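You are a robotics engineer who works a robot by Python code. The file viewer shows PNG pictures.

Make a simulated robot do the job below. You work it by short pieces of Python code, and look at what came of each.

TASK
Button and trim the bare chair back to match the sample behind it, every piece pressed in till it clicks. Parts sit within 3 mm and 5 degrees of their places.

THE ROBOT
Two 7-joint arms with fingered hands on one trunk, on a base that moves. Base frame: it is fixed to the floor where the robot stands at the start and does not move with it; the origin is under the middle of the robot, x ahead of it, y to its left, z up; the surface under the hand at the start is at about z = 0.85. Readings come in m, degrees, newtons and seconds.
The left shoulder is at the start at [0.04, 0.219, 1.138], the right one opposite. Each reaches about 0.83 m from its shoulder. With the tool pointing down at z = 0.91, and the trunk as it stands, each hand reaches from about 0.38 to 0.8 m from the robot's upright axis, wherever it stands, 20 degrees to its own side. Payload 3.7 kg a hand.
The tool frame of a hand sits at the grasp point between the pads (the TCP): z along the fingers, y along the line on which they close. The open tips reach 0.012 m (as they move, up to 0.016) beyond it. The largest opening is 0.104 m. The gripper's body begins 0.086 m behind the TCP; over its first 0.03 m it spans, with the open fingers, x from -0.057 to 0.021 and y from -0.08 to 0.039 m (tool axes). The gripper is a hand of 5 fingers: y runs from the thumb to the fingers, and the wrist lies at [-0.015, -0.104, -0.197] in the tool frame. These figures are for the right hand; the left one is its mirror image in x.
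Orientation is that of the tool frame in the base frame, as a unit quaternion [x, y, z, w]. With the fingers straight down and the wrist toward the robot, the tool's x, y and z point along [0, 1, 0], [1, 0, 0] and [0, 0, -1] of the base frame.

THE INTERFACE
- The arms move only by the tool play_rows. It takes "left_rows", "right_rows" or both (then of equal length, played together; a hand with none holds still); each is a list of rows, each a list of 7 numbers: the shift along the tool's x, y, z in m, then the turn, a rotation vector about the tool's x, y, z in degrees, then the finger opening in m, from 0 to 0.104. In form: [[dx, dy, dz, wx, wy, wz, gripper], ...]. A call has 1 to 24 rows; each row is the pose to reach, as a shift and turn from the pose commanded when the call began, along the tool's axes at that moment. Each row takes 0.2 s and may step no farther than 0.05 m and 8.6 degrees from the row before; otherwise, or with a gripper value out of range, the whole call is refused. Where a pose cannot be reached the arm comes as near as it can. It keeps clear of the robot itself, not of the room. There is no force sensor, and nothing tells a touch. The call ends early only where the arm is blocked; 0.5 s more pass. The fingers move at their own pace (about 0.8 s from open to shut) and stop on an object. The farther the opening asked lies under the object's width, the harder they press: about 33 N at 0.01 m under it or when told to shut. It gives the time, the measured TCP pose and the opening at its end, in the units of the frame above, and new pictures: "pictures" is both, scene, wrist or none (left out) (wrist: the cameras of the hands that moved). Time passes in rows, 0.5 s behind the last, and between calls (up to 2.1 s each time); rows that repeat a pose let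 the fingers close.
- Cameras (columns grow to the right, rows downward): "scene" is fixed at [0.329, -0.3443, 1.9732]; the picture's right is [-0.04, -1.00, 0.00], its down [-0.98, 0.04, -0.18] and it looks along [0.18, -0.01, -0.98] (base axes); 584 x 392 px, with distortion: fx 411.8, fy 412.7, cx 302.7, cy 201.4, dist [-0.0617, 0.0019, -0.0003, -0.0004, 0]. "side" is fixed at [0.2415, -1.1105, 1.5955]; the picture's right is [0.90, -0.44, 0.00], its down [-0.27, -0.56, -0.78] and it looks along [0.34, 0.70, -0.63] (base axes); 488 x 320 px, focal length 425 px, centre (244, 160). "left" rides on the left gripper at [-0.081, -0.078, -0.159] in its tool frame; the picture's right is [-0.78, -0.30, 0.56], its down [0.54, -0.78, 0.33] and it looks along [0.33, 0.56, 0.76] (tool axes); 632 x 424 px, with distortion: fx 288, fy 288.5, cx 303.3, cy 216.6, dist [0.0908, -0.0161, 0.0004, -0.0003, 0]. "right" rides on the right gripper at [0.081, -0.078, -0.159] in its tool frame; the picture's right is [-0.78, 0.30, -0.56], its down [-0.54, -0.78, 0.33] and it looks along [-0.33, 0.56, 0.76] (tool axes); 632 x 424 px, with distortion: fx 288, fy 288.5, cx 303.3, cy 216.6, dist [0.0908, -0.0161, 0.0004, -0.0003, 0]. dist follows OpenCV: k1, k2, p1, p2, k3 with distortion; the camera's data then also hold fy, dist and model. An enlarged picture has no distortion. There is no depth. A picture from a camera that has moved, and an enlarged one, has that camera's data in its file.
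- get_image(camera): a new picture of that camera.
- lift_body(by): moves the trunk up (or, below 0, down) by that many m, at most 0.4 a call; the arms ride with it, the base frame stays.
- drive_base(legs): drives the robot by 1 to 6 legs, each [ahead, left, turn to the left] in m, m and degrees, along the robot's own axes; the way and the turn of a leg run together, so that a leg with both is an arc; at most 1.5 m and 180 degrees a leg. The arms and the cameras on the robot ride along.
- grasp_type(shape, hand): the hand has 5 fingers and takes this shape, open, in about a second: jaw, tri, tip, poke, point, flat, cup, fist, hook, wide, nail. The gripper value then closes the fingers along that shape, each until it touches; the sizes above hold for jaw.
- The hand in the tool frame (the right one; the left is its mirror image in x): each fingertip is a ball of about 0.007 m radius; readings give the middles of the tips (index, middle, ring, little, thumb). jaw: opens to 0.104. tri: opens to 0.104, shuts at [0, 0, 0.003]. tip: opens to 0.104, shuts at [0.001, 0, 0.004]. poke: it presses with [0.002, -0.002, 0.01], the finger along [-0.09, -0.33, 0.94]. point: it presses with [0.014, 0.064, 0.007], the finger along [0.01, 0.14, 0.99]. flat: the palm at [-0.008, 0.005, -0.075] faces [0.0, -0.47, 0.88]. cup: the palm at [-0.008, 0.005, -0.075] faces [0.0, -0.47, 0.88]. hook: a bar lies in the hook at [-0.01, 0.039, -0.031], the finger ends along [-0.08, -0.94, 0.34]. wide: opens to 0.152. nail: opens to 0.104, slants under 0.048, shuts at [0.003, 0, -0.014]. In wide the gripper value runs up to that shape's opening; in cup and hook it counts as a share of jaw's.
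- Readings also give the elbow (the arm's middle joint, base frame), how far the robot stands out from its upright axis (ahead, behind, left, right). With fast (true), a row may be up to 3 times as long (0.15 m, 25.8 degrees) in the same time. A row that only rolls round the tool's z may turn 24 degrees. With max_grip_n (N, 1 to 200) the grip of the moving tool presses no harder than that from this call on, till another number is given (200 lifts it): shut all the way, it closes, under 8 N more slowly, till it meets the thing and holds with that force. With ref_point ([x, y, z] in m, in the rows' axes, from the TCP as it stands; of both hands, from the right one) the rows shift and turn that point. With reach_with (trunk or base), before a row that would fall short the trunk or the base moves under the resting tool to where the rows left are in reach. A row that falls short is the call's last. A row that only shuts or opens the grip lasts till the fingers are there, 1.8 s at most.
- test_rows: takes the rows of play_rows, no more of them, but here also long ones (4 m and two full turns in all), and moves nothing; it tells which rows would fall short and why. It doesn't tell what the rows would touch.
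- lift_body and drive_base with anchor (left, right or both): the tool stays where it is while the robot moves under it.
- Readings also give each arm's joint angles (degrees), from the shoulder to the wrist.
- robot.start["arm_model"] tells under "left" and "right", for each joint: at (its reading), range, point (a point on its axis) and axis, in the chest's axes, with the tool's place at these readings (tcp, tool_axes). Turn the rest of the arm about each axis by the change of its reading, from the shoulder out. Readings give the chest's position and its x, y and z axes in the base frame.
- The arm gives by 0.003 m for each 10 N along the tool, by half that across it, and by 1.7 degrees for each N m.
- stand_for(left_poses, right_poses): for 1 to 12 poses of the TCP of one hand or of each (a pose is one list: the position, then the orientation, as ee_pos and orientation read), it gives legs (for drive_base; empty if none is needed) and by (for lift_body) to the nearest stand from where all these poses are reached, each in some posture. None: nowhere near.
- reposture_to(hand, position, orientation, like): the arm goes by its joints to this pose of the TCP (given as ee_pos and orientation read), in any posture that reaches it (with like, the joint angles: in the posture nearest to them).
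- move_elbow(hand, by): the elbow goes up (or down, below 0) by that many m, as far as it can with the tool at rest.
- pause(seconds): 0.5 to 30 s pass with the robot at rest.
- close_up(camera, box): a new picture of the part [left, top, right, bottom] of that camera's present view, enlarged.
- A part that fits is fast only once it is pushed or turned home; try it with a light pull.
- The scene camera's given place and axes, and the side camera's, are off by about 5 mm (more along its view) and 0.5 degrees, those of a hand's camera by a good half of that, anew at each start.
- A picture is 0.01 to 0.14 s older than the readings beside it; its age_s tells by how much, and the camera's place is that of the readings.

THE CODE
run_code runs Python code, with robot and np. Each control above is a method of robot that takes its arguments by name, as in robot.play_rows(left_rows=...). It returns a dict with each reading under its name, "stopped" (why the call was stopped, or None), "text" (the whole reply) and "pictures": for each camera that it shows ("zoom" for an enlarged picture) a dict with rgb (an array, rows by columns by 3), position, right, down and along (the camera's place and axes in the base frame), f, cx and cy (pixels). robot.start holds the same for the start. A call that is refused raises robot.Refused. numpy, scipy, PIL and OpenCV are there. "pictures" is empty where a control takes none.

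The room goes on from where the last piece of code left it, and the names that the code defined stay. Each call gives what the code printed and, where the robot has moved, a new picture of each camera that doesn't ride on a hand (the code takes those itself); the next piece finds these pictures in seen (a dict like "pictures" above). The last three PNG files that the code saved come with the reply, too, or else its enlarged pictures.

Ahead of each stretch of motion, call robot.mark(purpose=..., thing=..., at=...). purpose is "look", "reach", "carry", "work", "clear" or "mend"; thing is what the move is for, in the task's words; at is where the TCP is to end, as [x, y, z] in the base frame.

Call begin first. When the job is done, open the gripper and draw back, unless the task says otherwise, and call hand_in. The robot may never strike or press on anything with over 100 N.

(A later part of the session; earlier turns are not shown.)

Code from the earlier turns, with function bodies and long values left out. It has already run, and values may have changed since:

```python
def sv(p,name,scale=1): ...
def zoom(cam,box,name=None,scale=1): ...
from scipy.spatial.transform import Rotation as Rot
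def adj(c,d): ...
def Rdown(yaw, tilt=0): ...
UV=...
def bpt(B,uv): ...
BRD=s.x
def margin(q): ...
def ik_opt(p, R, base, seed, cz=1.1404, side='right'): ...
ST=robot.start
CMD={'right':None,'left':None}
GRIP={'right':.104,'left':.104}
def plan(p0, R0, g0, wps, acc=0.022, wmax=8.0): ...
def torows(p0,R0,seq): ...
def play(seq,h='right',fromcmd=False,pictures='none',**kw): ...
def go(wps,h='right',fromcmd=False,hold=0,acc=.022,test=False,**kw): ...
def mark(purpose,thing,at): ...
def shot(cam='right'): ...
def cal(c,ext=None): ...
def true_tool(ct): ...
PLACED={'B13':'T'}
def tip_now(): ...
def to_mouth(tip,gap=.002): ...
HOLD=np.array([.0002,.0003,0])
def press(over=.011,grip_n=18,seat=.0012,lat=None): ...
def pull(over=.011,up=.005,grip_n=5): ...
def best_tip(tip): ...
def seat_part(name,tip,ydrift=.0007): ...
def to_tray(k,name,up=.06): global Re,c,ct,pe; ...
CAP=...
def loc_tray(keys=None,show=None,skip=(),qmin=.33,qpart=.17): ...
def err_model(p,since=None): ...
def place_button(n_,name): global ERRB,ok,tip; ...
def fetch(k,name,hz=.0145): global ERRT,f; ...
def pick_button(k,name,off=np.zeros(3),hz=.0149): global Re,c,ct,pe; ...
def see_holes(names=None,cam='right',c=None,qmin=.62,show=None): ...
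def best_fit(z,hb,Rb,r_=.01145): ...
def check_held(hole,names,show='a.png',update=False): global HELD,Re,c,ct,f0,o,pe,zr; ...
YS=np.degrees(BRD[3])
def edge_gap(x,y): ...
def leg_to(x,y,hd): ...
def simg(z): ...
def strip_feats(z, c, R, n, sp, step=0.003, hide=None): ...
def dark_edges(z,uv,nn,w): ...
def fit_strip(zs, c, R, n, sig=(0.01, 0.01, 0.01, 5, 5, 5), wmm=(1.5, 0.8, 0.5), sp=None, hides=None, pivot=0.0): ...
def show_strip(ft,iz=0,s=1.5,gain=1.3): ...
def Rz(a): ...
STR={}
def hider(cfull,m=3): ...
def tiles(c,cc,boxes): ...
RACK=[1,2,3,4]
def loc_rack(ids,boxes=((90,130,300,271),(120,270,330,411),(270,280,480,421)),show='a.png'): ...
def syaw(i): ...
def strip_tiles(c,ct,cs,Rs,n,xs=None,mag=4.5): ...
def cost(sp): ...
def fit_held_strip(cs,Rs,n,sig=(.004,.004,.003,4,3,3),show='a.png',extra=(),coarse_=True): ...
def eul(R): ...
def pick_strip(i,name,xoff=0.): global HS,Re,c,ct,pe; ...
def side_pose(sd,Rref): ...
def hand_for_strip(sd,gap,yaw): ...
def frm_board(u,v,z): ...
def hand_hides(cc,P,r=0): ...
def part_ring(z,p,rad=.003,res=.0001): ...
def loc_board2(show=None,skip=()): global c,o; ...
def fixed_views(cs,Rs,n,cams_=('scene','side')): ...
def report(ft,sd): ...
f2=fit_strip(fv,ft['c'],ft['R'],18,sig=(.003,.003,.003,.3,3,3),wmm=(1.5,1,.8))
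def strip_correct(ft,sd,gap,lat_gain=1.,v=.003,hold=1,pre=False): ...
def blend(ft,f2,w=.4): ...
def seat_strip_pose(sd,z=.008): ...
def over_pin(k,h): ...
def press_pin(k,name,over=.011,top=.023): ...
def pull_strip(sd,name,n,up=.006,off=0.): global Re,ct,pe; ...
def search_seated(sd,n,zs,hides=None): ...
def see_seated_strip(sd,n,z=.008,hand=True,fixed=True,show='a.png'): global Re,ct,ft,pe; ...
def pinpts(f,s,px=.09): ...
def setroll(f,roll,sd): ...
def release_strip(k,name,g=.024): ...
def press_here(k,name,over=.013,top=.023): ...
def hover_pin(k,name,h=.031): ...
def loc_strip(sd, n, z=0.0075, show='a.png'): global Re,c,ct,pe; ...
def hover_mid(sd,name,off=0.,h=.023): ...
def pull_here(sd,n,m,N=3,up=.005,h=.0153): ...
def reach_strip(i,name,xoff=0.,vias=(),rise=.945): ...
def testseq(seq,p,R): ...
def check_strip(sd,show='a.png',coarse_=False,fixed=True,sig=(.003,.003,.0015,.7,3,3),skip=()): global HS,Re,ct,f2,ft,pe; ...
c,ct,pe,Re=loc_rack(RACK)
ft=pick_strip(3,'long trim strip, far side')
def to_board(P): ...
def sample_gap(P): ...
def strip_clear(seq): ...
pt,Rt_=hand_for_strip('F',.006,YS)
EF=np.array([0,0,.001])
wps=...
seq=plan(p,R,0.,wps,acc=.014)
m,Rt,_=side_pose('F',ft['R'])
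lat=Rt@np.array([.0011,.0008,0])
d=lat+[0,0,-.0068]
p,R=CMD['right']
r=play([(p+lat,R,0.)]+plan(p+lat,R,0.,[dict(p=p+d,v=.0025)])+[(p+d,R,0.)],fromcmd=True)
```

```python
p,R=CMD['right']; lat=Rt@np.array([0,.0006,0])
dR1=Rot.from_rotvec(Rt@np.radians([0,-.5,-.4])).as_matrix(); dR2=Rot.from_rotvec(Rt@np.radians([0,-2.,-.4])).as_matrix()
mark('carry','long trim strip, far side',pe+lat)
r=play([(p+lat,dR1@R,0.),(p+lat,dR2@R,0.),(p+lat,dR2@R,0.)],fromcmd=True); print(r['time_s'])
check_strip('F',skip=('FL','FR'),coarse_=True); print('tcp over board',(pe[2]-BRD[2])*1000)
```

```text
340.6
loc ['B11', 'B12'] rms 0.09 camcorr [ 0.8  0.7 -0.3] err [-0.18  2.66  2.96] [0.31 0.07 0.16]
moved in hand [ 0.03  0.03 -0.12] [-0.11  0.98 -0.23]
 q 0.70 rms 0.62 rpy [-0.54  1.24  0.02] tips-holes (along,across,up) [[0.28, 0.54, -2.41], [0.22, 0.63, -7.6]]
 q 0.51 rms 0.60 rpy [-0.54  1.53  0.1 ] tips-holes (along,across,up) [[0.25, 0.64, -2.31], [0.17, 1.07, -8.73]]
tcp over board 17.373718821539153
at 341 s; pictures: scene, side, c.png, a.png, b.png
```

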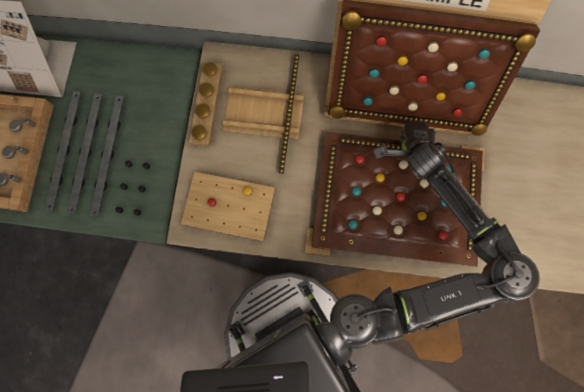

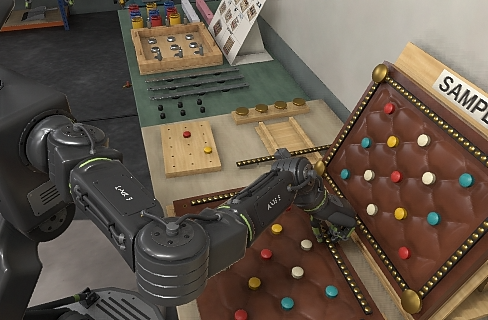

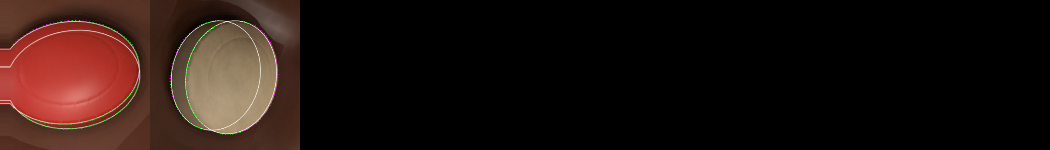

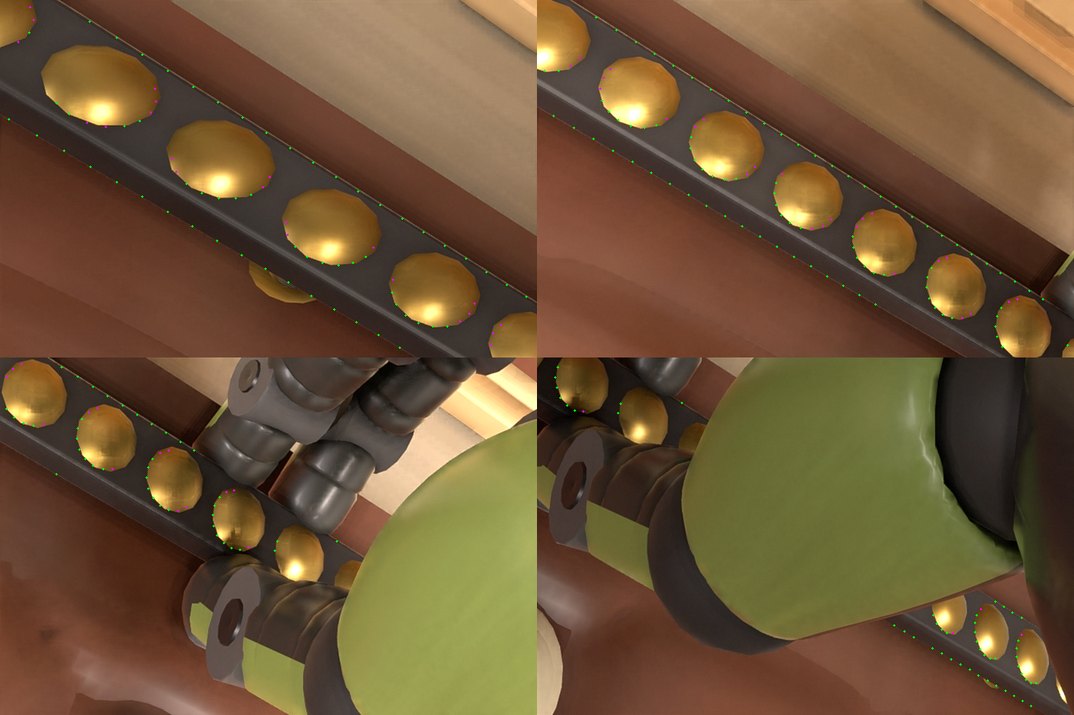

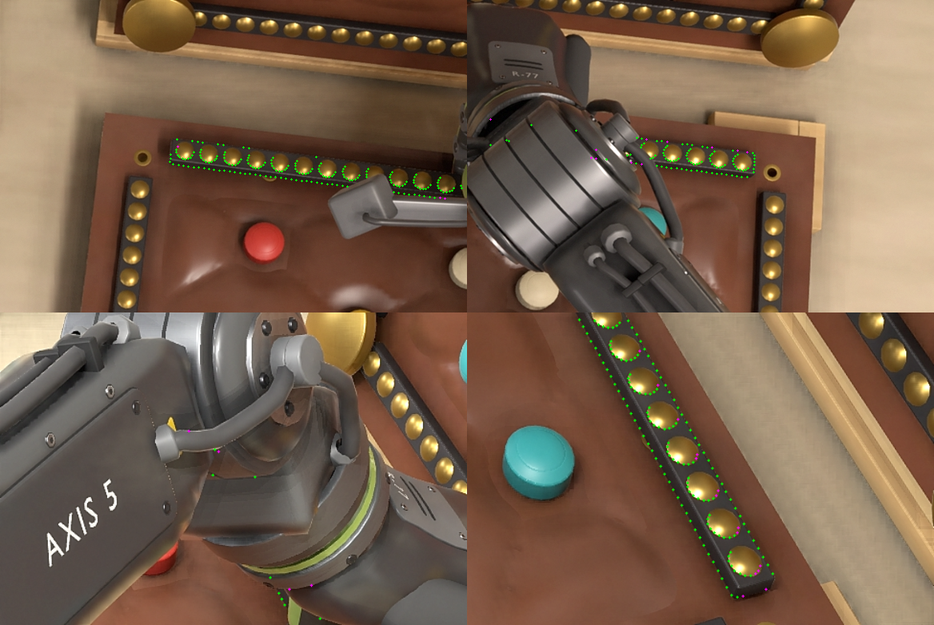

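```python
def release_strip(k,name,g=.024,pre=None,Rn=None):
    p,R=CMD['right']; seq=[]
    if pre is not None: p=p+pre; seq=[(p,R,0.)]
    Rn=R if Rn is None else Rn
    mark('work',name,bpt(BRD,UV[k])+[0,0,.032])
    up=p.copy(); up[2]=BRD[2]+.043-EF[2]; op=lambda h: bpt(BRD,UV[k])+[0,0,h]-Rn@np.array([0,.001,0])-EF
    seq+=[(p,R,g)]*2+plan(p,R,g,[dict(p=up,v=.014,b=.007),dict(p=op(.043),R=Rn,g=0.,v=.04,b=.006),dict(p=op(.034),v=.008)])
    seq+=[seq[-1]]; testseq(seq,*CMD['right'])
    r=play(seq,fromcmd=True,max_grip_n=15); print('t',r['time_s'],r['right_fingertips'],r['right_joint angles']); return r
EF=np.array([-.0002,.002,.0022])
p,R=CMD['right']
print(robot.test_rows(right_rows=torows(p,R,[(over_pin('FR',.04),R,0.),(over_pin('FR',.01),R,0.)]))['text'][:100])
release_strip('FL','long trim strip, far side: press over left pin',pre=Rt@np.array([0,-.0003,-.0015]),Rn=Rdown(YS))
e=see_seated_strip('F',26,z=.0085); print((pe-bpt(BRD,UV['FL']))*1000)
```

```text
every row is in reach
right fingertips at the last pose, as now bent (base frame): [[0.656, -0.752, 
t 343.9 [[0.0084, 0.0042, 0.0042], [-0.0089, 0.0046, 0.0038], [-0.0243, -0.0065, -0.0559], [-0.0356, -0.0075, -0.0613], [0.0007, -0.0061, 0.0029]] [73.8, 96.4, -78.3, 118.1, 55.5, -68.7, 68.1]
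loc ['CFL', 'B11', 'B12'] rms 0.28 camcorr [1.6 0.4 0.9] err [0.13 2.64 1.19] [ 0.09  0.14 -0.24]
  hand q 0.73 rms 0.49 top at pins (along,across,height) [[-0.15, -0.09, 6.94], [-0.15, 0.06, 8.27]] roll 0.71
  fixed q 0.66 rms 0.63 top at pins (along,across,height) [[-0.1, -0.34, 7.88], [-0.1, 0.83, 7.54]] roll 0.72
[-0.65677708  0.80394275 32.99173264]
at 344 s; pictures: scene, side, c.png, a.png, b.png
```

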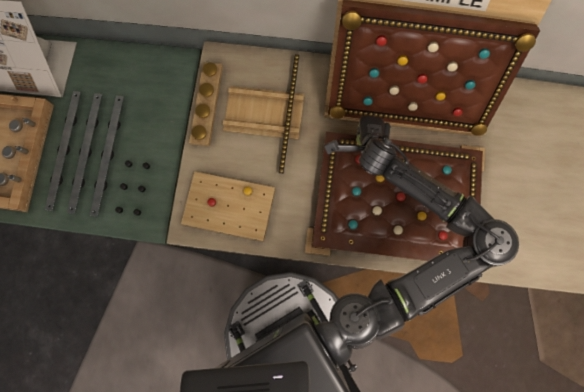

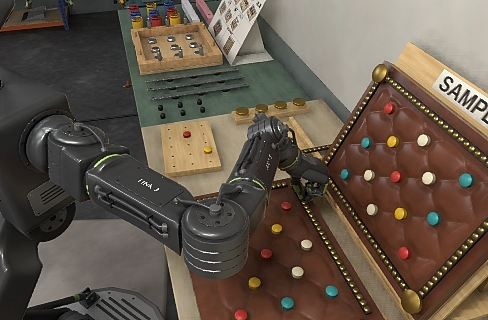

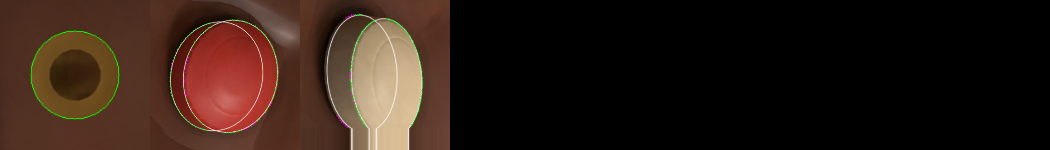

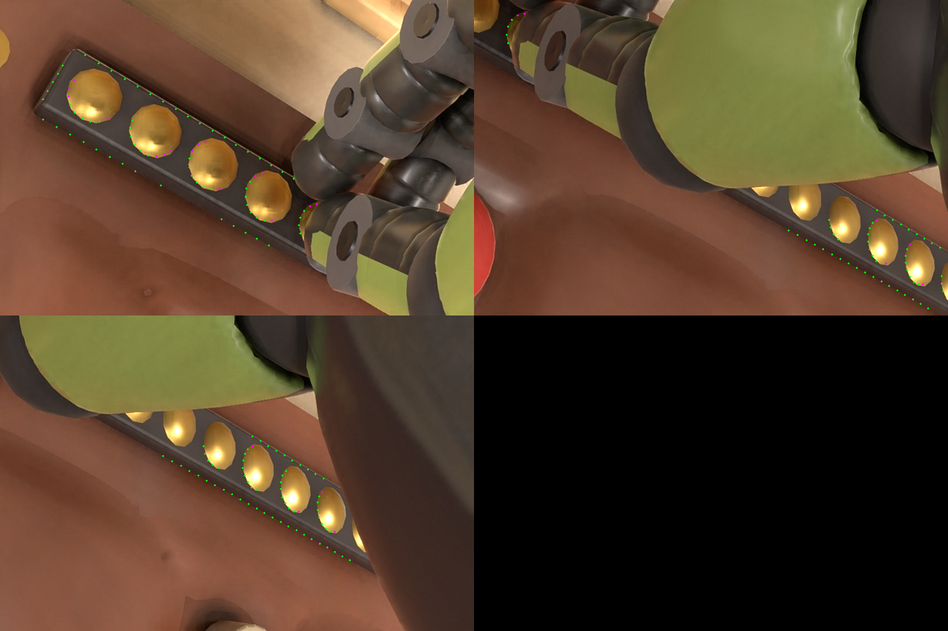

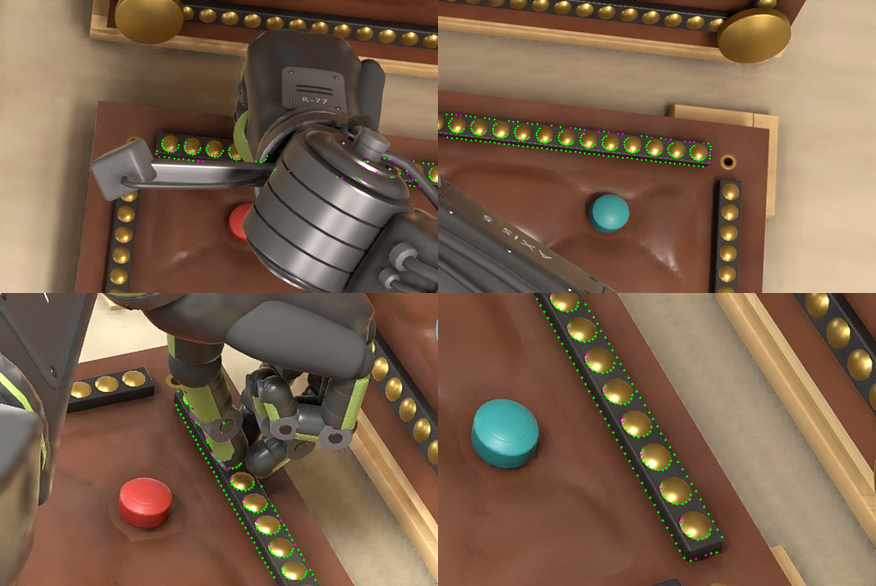

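```python
press_here('FL','long trim strip, far side: press over left pin')
e=see_seated_strip('F',26,z=.007,show=None); print('tcp',(pe-bpt(BRD,UV['FL']))*1000,'overdrive',(pe-CMD['right'][0])*1000)
hover_pin('FR','long trim strip, far side: press over right pin')
try: e=see_seated_strip('F',26,z=.007)
except Exception as ex: print(ex); f=loc_strip('F',26,z=.007)
print('tcp',(pe-bpt(BRD,UV['FR']))*1000)
```

```text
pressed FL 345.6 [[0.009, 0.0011, 0.0028], [-0.0105, 0.0012, 0.0031], [-0.0251, -0.0039, -0.0653], [-0.0366, -0.0057, -0.0699], [0.0007, -0.0035, 0.0024]]
loc ['CFL', 'B11'] rms 0.05 camcorr [0.1 1.3 0.2] err [ 0.14  2.94 14.55] [ 0.26 -0.89 -0.29]
  hand q 0.64 rms 0.45 top at pins (along,across,height) [[-0.2, -0.16, 5.86], [-0.21, -0.25, 8.32]] roll 0.94
  fixed q 0.66 rms 0.61 top at pins (along,across,height) [[-0.17, -0.37, 6.47], [-0.18, 0.51, 6.76]] roll 0.94
tcp [-0.97272596  0.45739256 23.36060689] overdrive [ 0.14408669  2.93743426 14.55233953]
over FR 348.5 [78.9, 120.5, -90.0, 97.1, 82.1, -44.6, 20.5]
loc ['B12', 'B13', 'B22'] rms 0.14 camcorr [-0.3  0.9 -1.8] err [ 0.23 -0.53  1.85] [ 0.02  0.11 -0.2 ]
  hand q 0.68 rms 0.61 top at pins (along,across,height) [[0.18, -0.43, 6.82], [0.18, 0.1, 6.78]] roll 1.6
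  fixed q 0.60 rms 0.62 top at pins (along,across,height) [[-0.38, -0.39, 6.74], [-0.39, 0.53, 6.18]] roll 1.6
tcp [-0.55737921 -2.37272065 30.64795879]
at 349 s; pictures: scene, side, c.png, a.png, b.png
```

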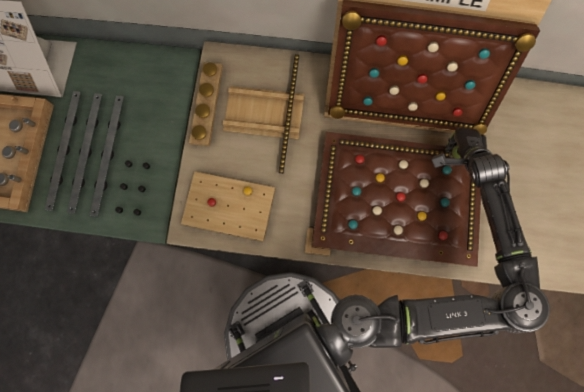

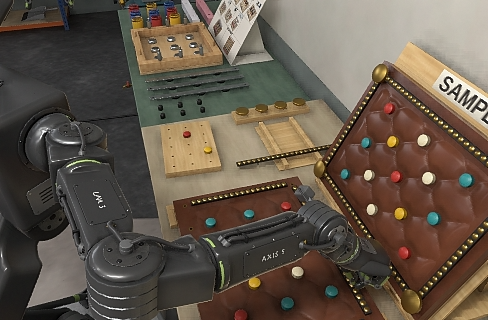

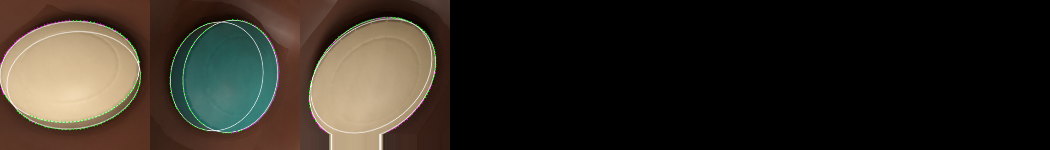

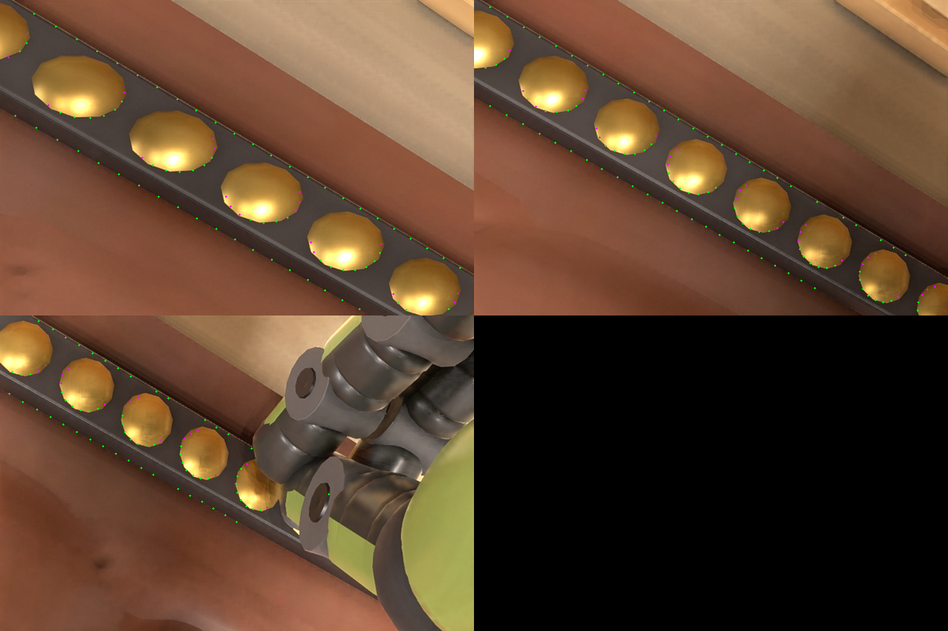

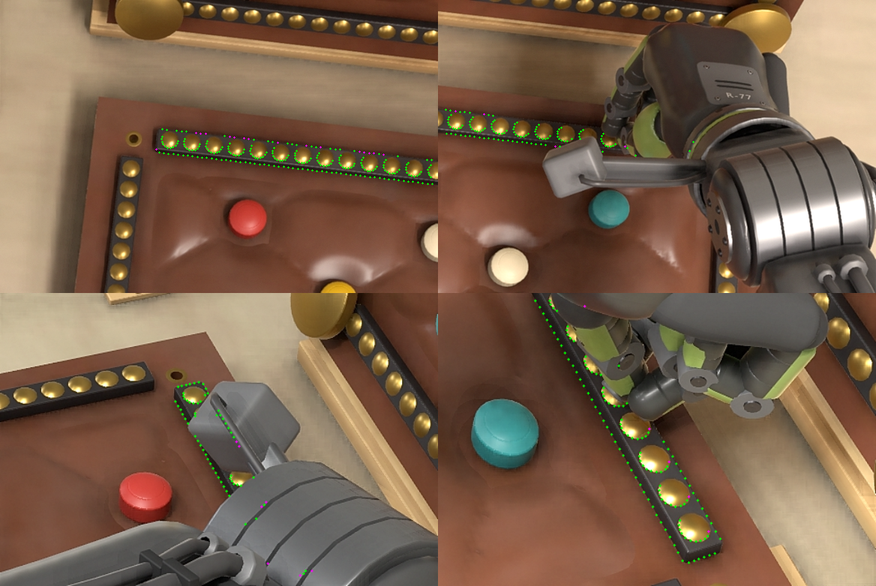

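```python
press_here('FR','long trim strip, far side: press over right pin')
try: e=see_seated_strip('F',26,z=.007,show=None)
except Exception as ex: print(ex); f=loc_strip('F',26,z=.007,show=None)
print('tcp',(pe-bpt(BRD,UV['FR']))*1000,'overdrive',(pe-CMD['right'][0])*1000)
EF=np.array([0,.001,.0022])
mm=hover_mid('F','long trim strip, far side')
e=see_seated_strip('F',26,z=.007); print('tcp',(pe-mm)*1000)
```

```text
pressed FR 350.0 [[0.009, 0.0011, 0.0028], [-0.0105, 0.0012, 0.0031], [-0.0251, -0.0039, -0.0653], [-0.0366, -0.0057, -0.0699], [0.0007, -0.0015, 0.0014]]
loc ['B12', 'B13', 'B22'] rms 0.20 camcorr [0.8 0.5 0.2] err [ 0.86  0.9  15.13] [ 0.01 -1.05 -0.35]
  hand q 0.65 rms 0.61 top at pins (along,across,height) [[0.27, -0.5, 7.36], [0.27, 0.12, 6.46]] roll 1.77
  fixed q 0.57 rms 0.63 top at pins (along,across,height) [[-0.4, -0.41, 6.95], [-0.4, 0.62, 5.85]] roll 1.77
tcp [-0.35267504  1.59702324 23.2865479 ] overdrive [ 0.86364705  0.90106376 15.13450669]
t 352.4
loc ['B11', 'B12', 'B21'] rms 0.17 camcorr [0.7 1.1 0.2] err [-0.09  4.2   1.71] [ 0.16  0.03 -0.18]
  hand q 0.73 rms 0.53 top at pins (along,across,height) [[-0.28, -0.44, 6.53], [-0.28, -0.06, 6.83]] roll 1.57
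  fixed q 0.52 rms 0.69 top at pins (along,across,height) [[-0.3, -0.01, 5.49], [-0.3, 0.57, 6.27]] roll 1.57
tcp [-0.42272     3.04858299 22.50570064]
at 352 s; pictures: scene, side, c.png, a.png, b.png
```

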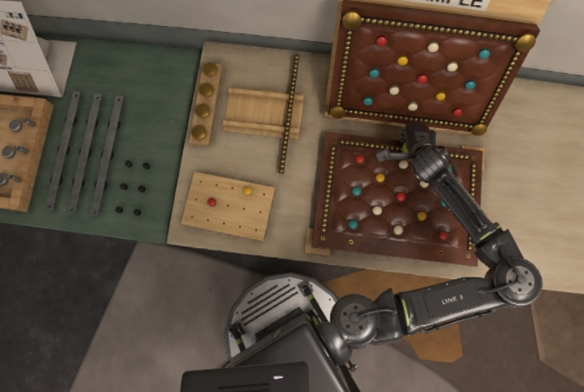

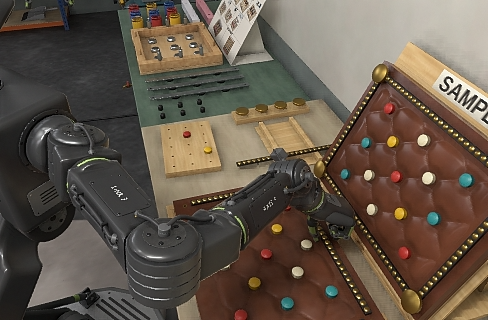

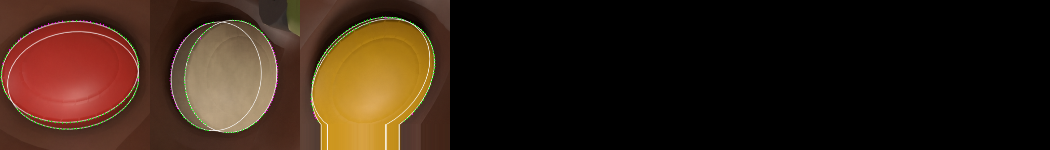

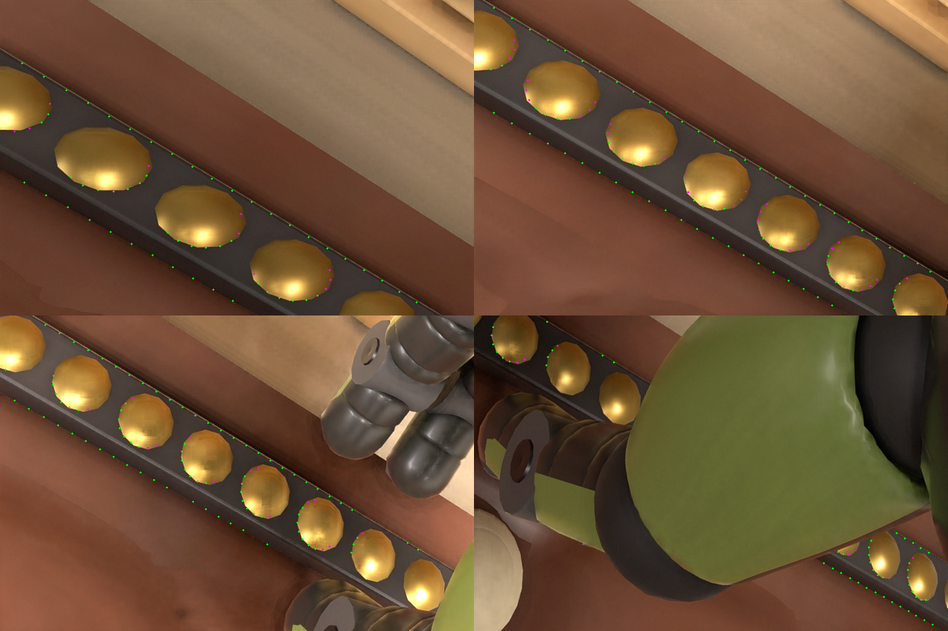

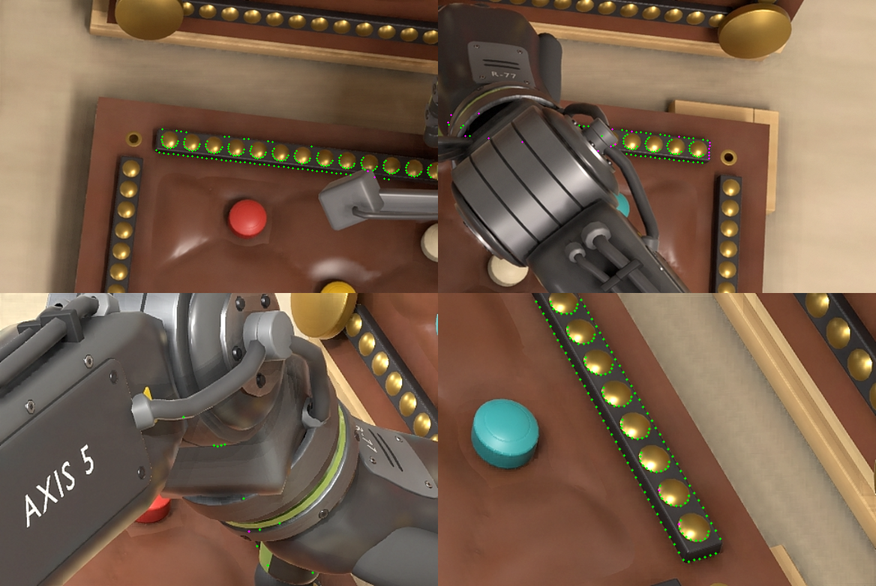

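```python
m,Rt,_=side_pose('F',Re@HS['R']); mm=m+Rt[:,0]*((pe-m)@Rt[:,0])
e=pull_here('F',26,mm,N=3.5,up=.0045,h=.015)
```

```text
gripped 354.2 [[0.0076, 0.015, 0.0037], [-0.0093, 0.0126, 0.0033], [-0.0003, -0.0151, 0.0023]]
loc ['B11', 'B12'] rms 0.06 camcorr [-0.4  0.9 -0.8] err [-0.55  3.29  1.4 ] [ 0.16 -0.01 -0.19]
  hand q 0.73 rms 0.53 top at pins (along,across,height) [[-0.25, -0.38, 6.6], [-0.25, -0.03, 6.9]] roll 1.55
tcp over board 14.7
pulled 355.5 [[0.0077, 0.0134, 0.0044], [-0.0095, 0.012, 0.0032], [0.0001, -0.0125, 0.0025]]
loc ['B11', 'B12'] rms 0.05 camcorr [ 1.   0.6 -0.4] err [-0.55  2.45  1.47] [ 0.03  0.08 -0.22]
  hand q 0.72 rms 0.52 top at pins (along,across,height) [[-0.3, -0.35, 6.29], [-0.3, 0.02, 7.19]] roll 1.48
  fixed q 0.51 rms 0.66 top at pins (along,across,height) [[-0.3, 0.04, 5.33], [-0.3, 0.57, 6.28]] roll 1.48
tcp over board 19.3 rose 4.6
at 355 s; pictures: scene, side, c.png, a.png, b.png
```

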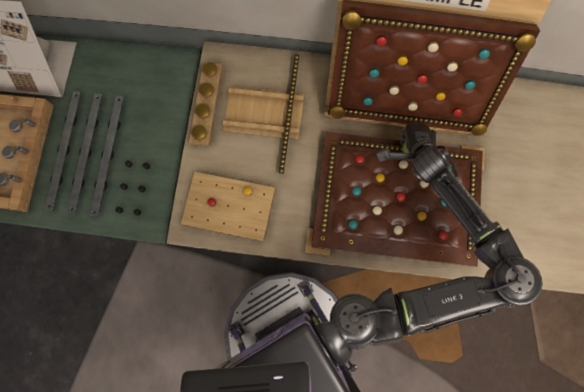

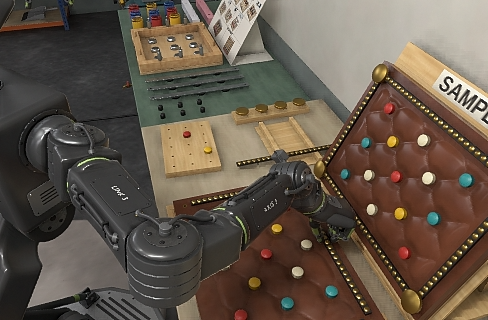

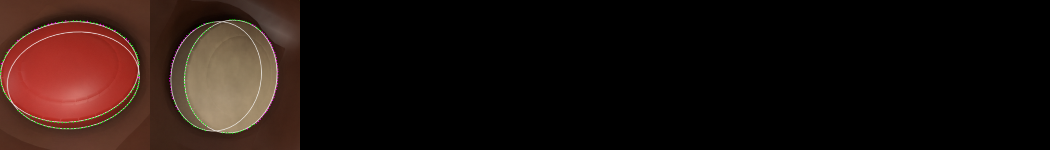

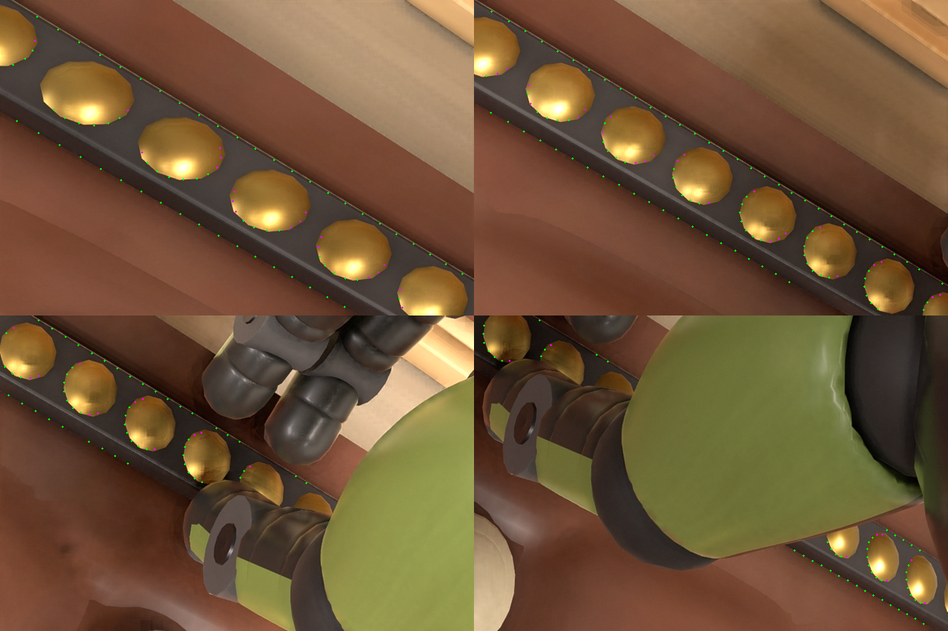

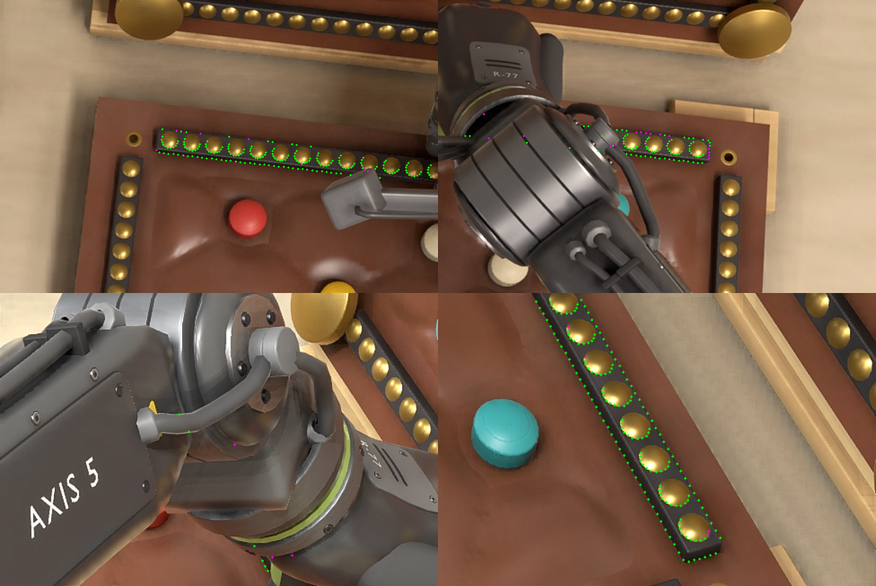

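```python
PLACED['FL']='S'; PLACED['FR']='S'
q0=np.array(ST['right_joint angles']); A=(0.0946,-0.2759,28.9)
print({k:v for k,v in ST.items() if 'chest' in k or 'base' in k or 'trunk' in k or 'stands' in k})
def track(poses,base,seed,n=6):
    q=np.array(seed,float); out=[]
    for (p0,y0),(p1,y1) in zip(poses[:-1],poses[1:]):
        worst=99
        for t in np.linspace(0,1,n+1)[1:]:
            q,err,el=ik_opt(np.array(p0)*(1-t)+np.array(p1)*t,Rdown(y0*(1-t)+y1*t),base,q); worst=min(worst,margin(q) if err<2 else -err)
        out.append((round(worst,1),q.round(0).tolist()))
    return out
pF=CMD['right'][0]; S4=STR[4][0]+[-.027,0,.004]; pN=frm_board(-.135,0,.905); pNL=frm_board(-.135,.12,.9); pNR=frm_board(-.135,-.12,.9)
for name,poses in dict(a=[(pF,-9),(frm_board(.08,.2,.96),50),(S4,81),(frm_board(0,.33,.96),95),(pN,171),(pNL,171),(pNR,171)],
                       b=[(pF,-9),(frm_board(.08,.2,.96),-60),(STR[4][0],-99),(frm_board(0,.33,.96),-90),(pN,-9),(pNL,-9),(pNR,-9)]).items():
    print(name)
    for x in track(poses,A,q0): print('  ',x)
```

```text
{'trunk travel left (down, up)': [-0.372, 0.1], 'stands out': [0.516, 0.364, 0.577, 0.658], 'chest position': [0.0962, -0.2763, 1.1348], 'chest axes': [[0.8745, 0.4851, -0.0002], [-0.4851, 0.8745, 0.0007], [0.0005, -0.0005, 1.0]]}
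a
   (np.float64(27.8), [50.0, 96.0, -50.0, 115.0, 95.0, -52.0, -2.0])
   (np.float64(35.4), [61.0, 54.0, -52.0, 65.0, 97.0, -71.0, -51.0])
   (np.float64(33.5), [67.0, 71.0, -58.0, 110.0, 104.0, -69.0, -30.0])
   (np.float64(17.8), [45.0, 119.0, -70.0, 126.0, 121.0, -88.0, -139.0])
   (np.float64(14.1), [12.0, 102.0, -29.0, 130.0, 124.0, -83.0, -115.0])
   (np.float64(8.6), [50.0, 128.0, -85.0, 113.0, 115.0, -92.0, -163.0])
b
   (np.float64(5.6), [114.0, 66.0, -115.0, 115.0, 71.0, -109.0, 133.0])
   (np.float64(8.2), [83.0, 13.0, -86.0, 13.0, 57.0, -107.0, 125.0])
   (np.float64(1.0), [126.0, 25.0, -138.0, 99.0, 116.0, -96.0, 171.0])
   (np.float64(-77.7), [27.0, 146.0, -102.0, 143.0, -57.0, -15.0, 171.0])
   (np.float64(-99.8), [-9.0, 146.0, -48.0, 143.0, 18.0, -9.0, 141.0])
   (np.float64(-87.6), [21.0, 146.0, -114.0, 139.0, -64.0, -31.0, 171.0])
at 355 s; pictures: none, as the robot has not moved
```

```python
import time
T={'c%d'%i:np.r_[CAP[i][:2],.886] for i in range(4)}
T.update({k:bpt(BRD,UV[k])+[0,0,.022] for k in ('CFL','CFR','CNL','CNR')})
yaws=list(range(-20,181,20))
def scan(base,names=None):
    out={}
    for k in names or T:
        p=T[k]; row={}; qs,_,_=ik_opt(p,Rdown(80),base,[65,90,-65,90,105,-70,-50])
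        for rng in (range(80,181,20),range(60,-21,-20)):
            q=qs.copy()
            for y in rng:
                q2,err,el=ik_opt(p,Rdown(y),base,q); row[y]=int(margin(q2)) if err<2 else -1
                if err<2: q=q2
        out[k]=[row[y] for y in yaws]
    return out
t0=time.time(); print('yaws',yaws)
for base in (A,(0.105,-0.24,42),(0.11,-0.2,40),(0.11,-0.2,25)):
    print(base,'edge',round(edge_gap(*base[:2]),3))
    for k,v in scan(base).items(): print('  ',k,v)
print(time.time()-t0)
```

```text
yaws [-20, 0, 20, 40, 60, 80, 100, 120, 140, 160, 180]
(0.0946, -0.2759, 28.9) edge 0.291
   c0 [28, 35, 43, 47, 47, 43, 13, -1, -1, -1, -1]
   c1 [7, 33, 39, 41, -1, -1, -1, -1, -1, -1, -1]
   c2 [-1, -1, -1, -1, -1, -1, -1, -1, -1, -1, -1]
   c3 [-1, -1, -1, -1, -1, -1, -1, -1, -1, -1, -1]
   CFL [29, 28, 32, 38, 47, 43, 32, 21, 11, 4, 1]
   CFR [26, 28, -1, -1, -1, -1, -1, -1, -1, -1, -1]
   CNL [-1, -1, -1, -1, -1, -1, 2, 8, 12, 15, 17]
   CNR [13, -1, -1, -1, 1, 3, 9, 13, 13, 1, -1]
(0.105, -0.24, 42) edge 0.286
   c0 [24, 31, 39, 48, 56, 53, 43, 31, 16, -1, -1]
   c1 [28, 36, 45, 53, 55, 48, 32, -1, -1, -1, -1]
   c2 [35, 42, 50, 51, 39, -1, -1, -1, -1, -1, -1]
   c3 [-1, 6, 16, -1, -1, -1, -1, -1, -1, -1, -1]
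   CFL [19, 21, 25, 29, 33, 38, 33, 27, 12, 3, 1]
   CFR [-1, -1, -1, -1, -1, -1, -1, -1, -1, -1, -1]
   CNL [-1, -1, -1, -1, -1, -1, -1, 3, 6, 7, 6]
   CNR [1, -1, -1, -1, -1, 1, 1, 2, 1, -1, -1]
(0.11, -0.2, 40) edge 0.287
   c0 [23, 31, 41, 48, 54, 53, 43, 31, 18, -1, -1]
   c1 [28, 36, 45, 54, 55, 48, 36, -1, -1, -1, -1]
   c2 [33, 40, 49, 55, 45, 18, -1, -1, -1, -1, -1]
   c3 [-1, 29, 30, 14, -1, -1, -1, -1, -1, -1, -1]
   CFL [21, 23, 27, 28, 32, 38, 32, 23, 10, 1, 1]
   CFR [-1, -1, -1, -1, -1, -1, -1, -1, -1, -1, -1]
   CNL [-1, -1, -1, -1, -1, -1, 3, 7, 8, 8, 7]
   CNR [-1, -1, -1, -1, -1, 1, 5, 4, -1, -1, -1]
(0.11, -0.2, 25) edge 0.287
   c0 [27, 35, 43, 51, 55, 50, 39, -1, -1, -1, -1]
   c1 [32, 39, 47, 50, 48, 27, -1, -1, -1, -1, -1]
   c2 [-1, 28, 32, 23, -1, -1, -1, -1, -1, -1, -1]
   c3 [-1, -1, -1, -1, -1, -1, -1, -1, -1, -1, -1]
   CFL [28, 30, 34, 42, 51, 39, 27, 17, 8, 1, 1]
   CFR [33, -1, -1, -1, -1, -1, -1, -1, -1, -1, -1]
   CNL [-1, -1, -1, -1, -1, 1, 6, 11, 14, 15, 15]
   CNR [-1, -1, -1, 1, 7, 14, 11, 10, 1, -1, -1]
6.5150227546691895
at 355 s; pictures: none, as the robot has not moved
```

```python
def loc_free():
    c=shot(); ct=adj(cal(c),np.array([0,.001,.001,0,0,0])); pe,Re=true_tool(ct); return c,ct,pe,Re
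HB=np.array([[.01,.03,.01,0],[-.015,.03,.01,0],[0,-.03,.01,0],[.02,.05,-.06,0],[-.055,.045,-.06,0],[-.057,.03,-.11,0],[.02,.03,-.11,0],[-.057,-.04,-.12,0],[.02,-.08,-.1,0],[-.015,-.055,-.15,.04],[-.015,-.104,-.197,.045],[.081,-.078,-.159,.025]])
def hand_clear(seq): return np.array([(sample_gap(p+HB[:,:3]@R.T)-HB[:,3]).min() for p,R,g in seq])
def reach_strip(i,name,xoff=0.,vias=(),rise=.945,dry=False):
    cs,Rs,n=STR[i]; R=Rdown(syaw(i)+90); p,R0=CMD['right']; tgt=cs+Rs@[xoff,0,0]-R@HOLD
    up=p.copy(); up[2]=rise
    wps=[dict(p=p+[0,0,.004],g=.027,v=.004,b=.002),dict(p=up,v=.02,b=.015)]+[dict(v) for v in vias]+[dict(p=tgt+[0,0,.062],R=R,v=.04,b=.025),dict(p=tgt+[0,0,.026]-[0,0,.001],v=.012)]
    seq=plan(p,R0,GRIP['right'],wps); print(len(seq),(hand_clear(seq)*1000).round(0),'at grip',hand_clear([(tgt+[0,0,.004],R,0)])); testseq(seq,p,R0)
    if dry: return
    mark('reach',name,tgt+[0,0,.026])
    r=go(wps,fromcmd=True,hold=1,max_grip_n=12); print('t',r['time_s'],r['right_joint angles'])
vias=[dict(p=frm_board(.09,.24,.955),R=Rdown(YS+62),v=.048,b=.06)]
reach_strip(4,'long trim strip, near side',xoff=-.027,vias=vias,dry=True)
```

```text
17 [26. 33. 41. 45. 50. 56. 59. 64. 69. 71. 70. 76. 66. 52. 38. 31. 27.] at grip [0.01983923]
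at 355 s; pictures: scene, side
```

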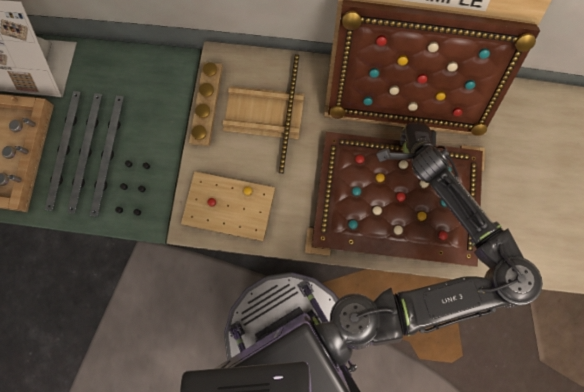

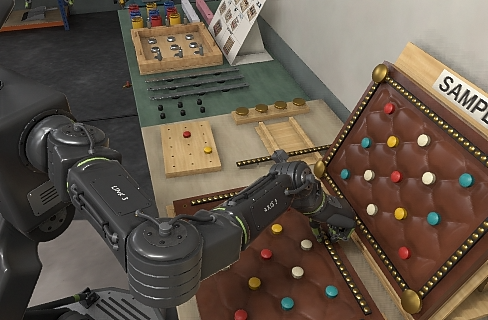

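```python
reach_strip(4,'long trim strip, near side',xoff=-.027,vias=vias)
c,ct,pe,Re=loc_rack(RACK)
z=zoom('scene',[270,30,400,160]); sv(z['rgb'],'b.png',1.2)
```

```text
17 [26. 33. 41. 45. 50. 56. 59. 64. 69. 71. 70. 76. 66. 52. 38. 31. 27.] at grip [0.01983923]
t 359.9 [74.5, 58.4, -72.4, 68.5, 108.0, -64.8, -49.0]
rack pts 240 inl 0.87 camcorr [ 0.1 -0.4 -1. ] [-0.04  0.02  0.07] err mm [-2.41  2.54  0.9 ] deg [ 0.05  0.14 -0.27] read [1.  0.6 0.1]
at 360 s; pictures: scene, side, a.png, b.png
```

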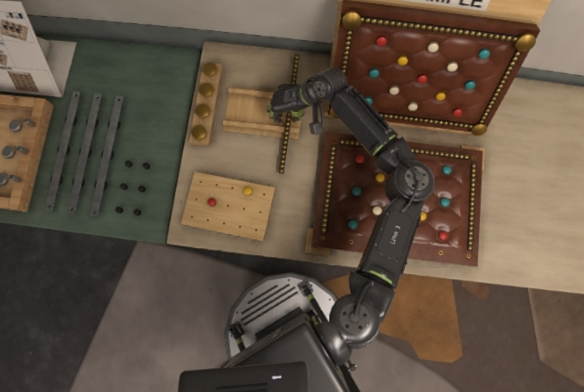

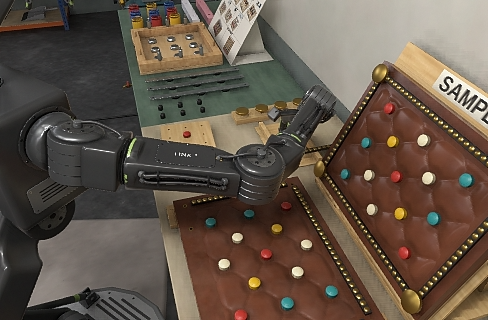

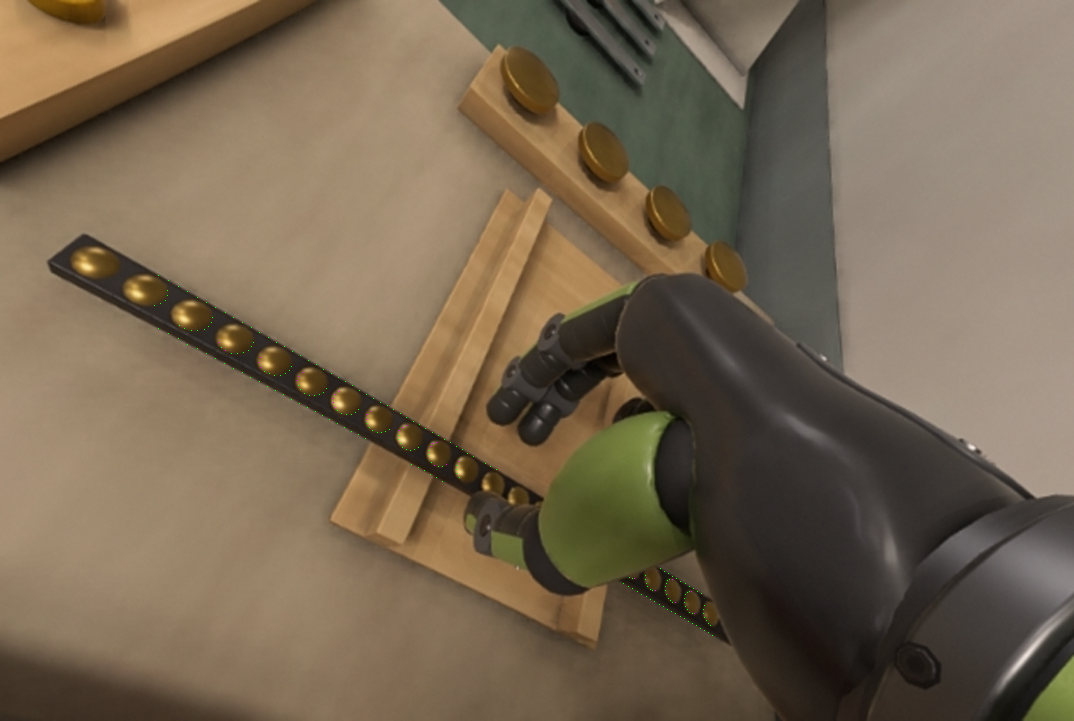

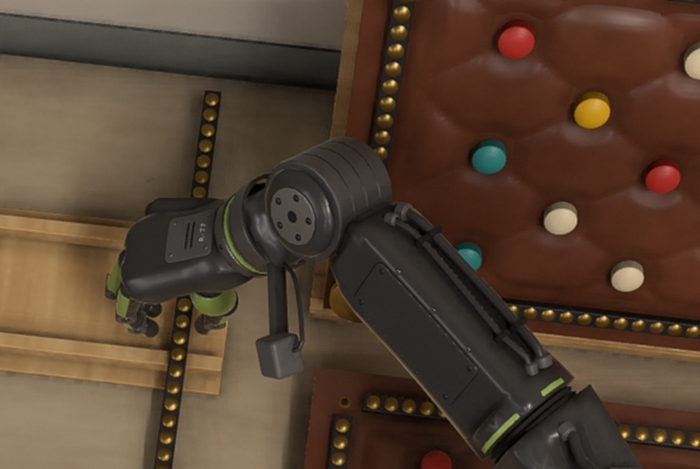

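```python
SHZ=.0045
ft=pick_strip(4,'long trim strip, near side',xoff=-.027)
p,R=CMD['right']; pt,Rt_=hand_for_strip('N',.007,YS+180); EF=np.array([0,0,.001])
wps=[dict(p=p+[0,0,.012],v=.006,b=.004),dict(p=p+[0,0,.078],v=.025,b=.03),dict(p=frm_board(-.03,.31,.962),R=Rdown(YS+100),v=.04,b=.06),dict(p=frm_board(-.09,.10,.962),R=Rdown(YS+150),v=.048,b=.06),dict(p=pt+[0,0,.036]-EF,R=Rt_,v=.048,b=.03),dict(p=pt-EF,v=.012)]
seq=plan(p,R,0.,wps,acc=.014); print(len(seq),pt); print((strip_clear(seq)*1000).round(0).T); testseq(seq,p,R)
L=.18; q=np.array(ST['right_joint angles'])
for p_,R_,g in seq[2::2]:
    cs,Rs=p_+R_@HS['c'],R_@HS['R']; P=cs+np.linspace(-L,L,9)[:,None]*Rs[:,0]; q,err,el=ik_opt(p_,R_,A,q)
    print('dist to robot axis %.3f'%np.linalg.norm(P[:,:2]-A[:2],axis=1).min(),'margin',round(margin(q)),'elbow',el.round(2))
```

```text
to go [  2.41  -2.54 -21.4 ]
closed 362.7 [[0.0073, 0.0117, 0.0033], [-0.0098, 0.011, 0.0031], [-0.0254, -0.0065, -0.0588], [-0.0364, -0.0067, -0.0649], [0.001, -0.012, 0.0029]]
in hand [-25.55  -0.95   4.19] moved [-0.01 -1.86  0.52] rpy [ 1.5  -0.04 -1.29] q 0.76 0.47
22 [ 0.39455251 -0.62096578  0.91853957]
[[ 84.  84.  84.  84.  86.  86.  88.  92.  98. 106. 112. 119. 130. 145.
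  166. 191. 221. 254. 286. 307. 305. 301.]
 [ 23.  27.  35.  47.  75. 108. 141. 173. 206. 229. 230. 228. 227. 227.
  229. 233. 240. 248. 259. 264. 258. 254.]
 [-27. -19.   2.  27.  45.  46.  47.  48.  49.  50.  50.  50.  50.  50.
   50.  49.  48.  46.  44.  35.  16.   6.]]
dist to robot axis 0.523 margin 42 elbow [ 0.52 -0.58  1.07]
dist to robot axis 0.497 margin 40 elbow [ 0.51 -0.6   1.1 ]
dist to robot axis 0.418 margin 44 elbow [ 0.48 -0.64  1.1 ]
dist to robot axis 0.339 margin 31 elbow [ 0.46 -0.67  1.1 ]
dist to robot axis 0.305 margin 23 elbow [ 0.42 -0.7   1.12]
dist to robot axis 0.343 margin 23 elbow [ 0.38 -0.73  1.16]
dist to robot axis 0.407 margin 23 elbow [ 0.34 -0.74  1.18]
dist to robot axis 0.433 margin 22 elbow [ 0.3  -0.75  1.22]
dist to robot axis 0.390 margin 19 elbow [ 0.27 -0.74  1.25]
dist to robot axis 0.363 margin 18 elbow [ 0.26 -0.74  1.25]
at 363 s; pictures: scene, side, a.png
```

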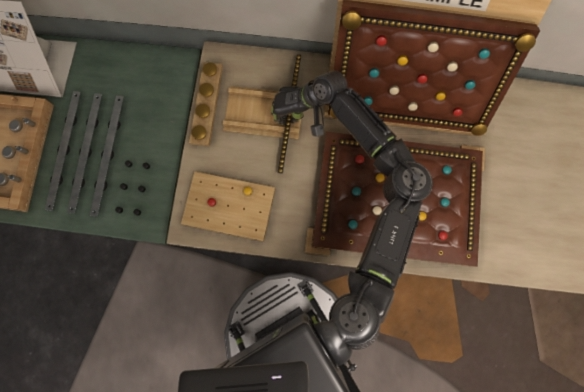

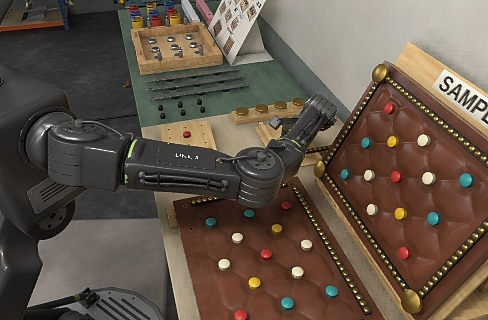

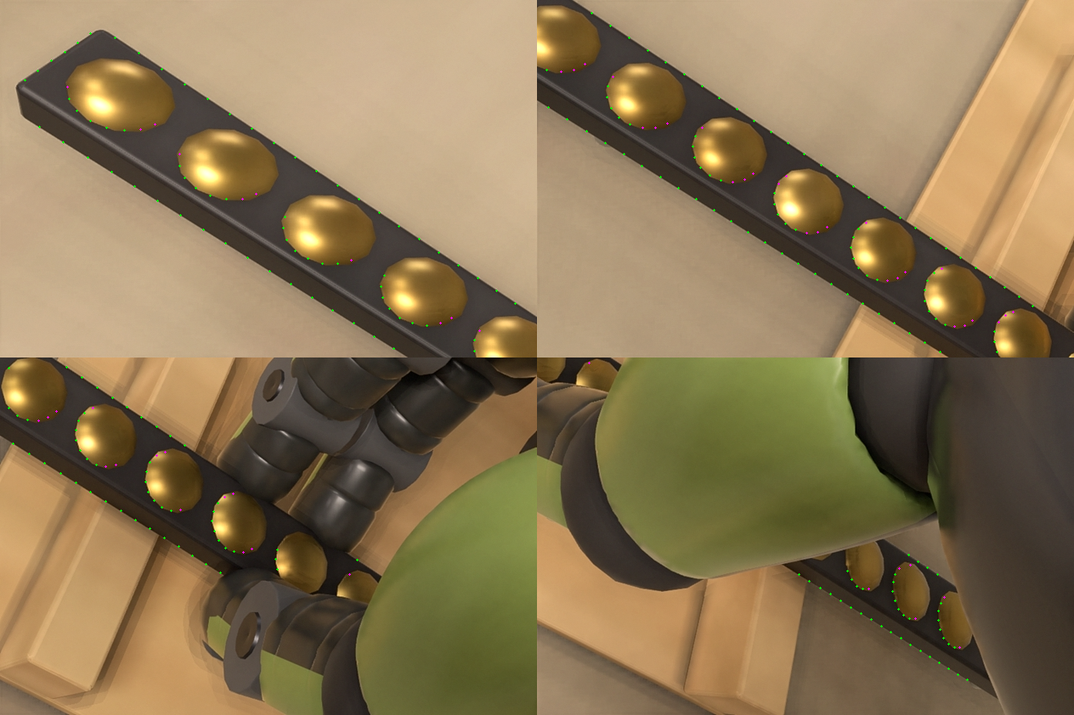

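```python
wps[-1]['p']=wps[-1]['p']+[0,0,.003]
mark('carry','long trim strip, near side',pt)
r=go(wps,fromcmd=True,acc=.014,hold=2); print(r['time_s'],r['right_joint angles'],r['right_fingertips'],r['stopped'])
check_strip('N',coarse_=True,sig=(.003,.003,.0015,1,3,3))
```

```text
368.4 [61.8, 123.1, -78.8, 127.0, 117.4, -98.1, -140.9] [[0.0073, 0.0117, 0.0033], [-0.0085, 0.0116, 0.0035], [-0.0253, -0.0038, -0.0655], [-0.0376, -0.0053, -0.0711], [0.0004, -0.0121, 0.0023]] None
loc ['CNR', 'NL', 'NR', 'B52', 'B53'] rms 0.72 camcorr [ 1.8 -0.   0.7] err [0.22 0.14 1.6 ] [ 0.03  0.12 -0.07]
moved in hand [ 0.39  0.09 -1.6 ] [0.23 3.35 0.31]
 q 0.63 rms 0.50 rpy [0.36 3.33 0.25] tips-holes (along,across,up) [[-0.32, -0.53, 16.02], [-0.73, 0.51, 2.06]]
 q 0.46 rms 0.54 rpy [0.36 3.65 0.33] tips-holes (along,across,up) [[0.55, -0.35, 16.72], [0.06, 1.01, 1.44]]
at 368 s; pictures: scene, side, c.png, a.png, b.png
```

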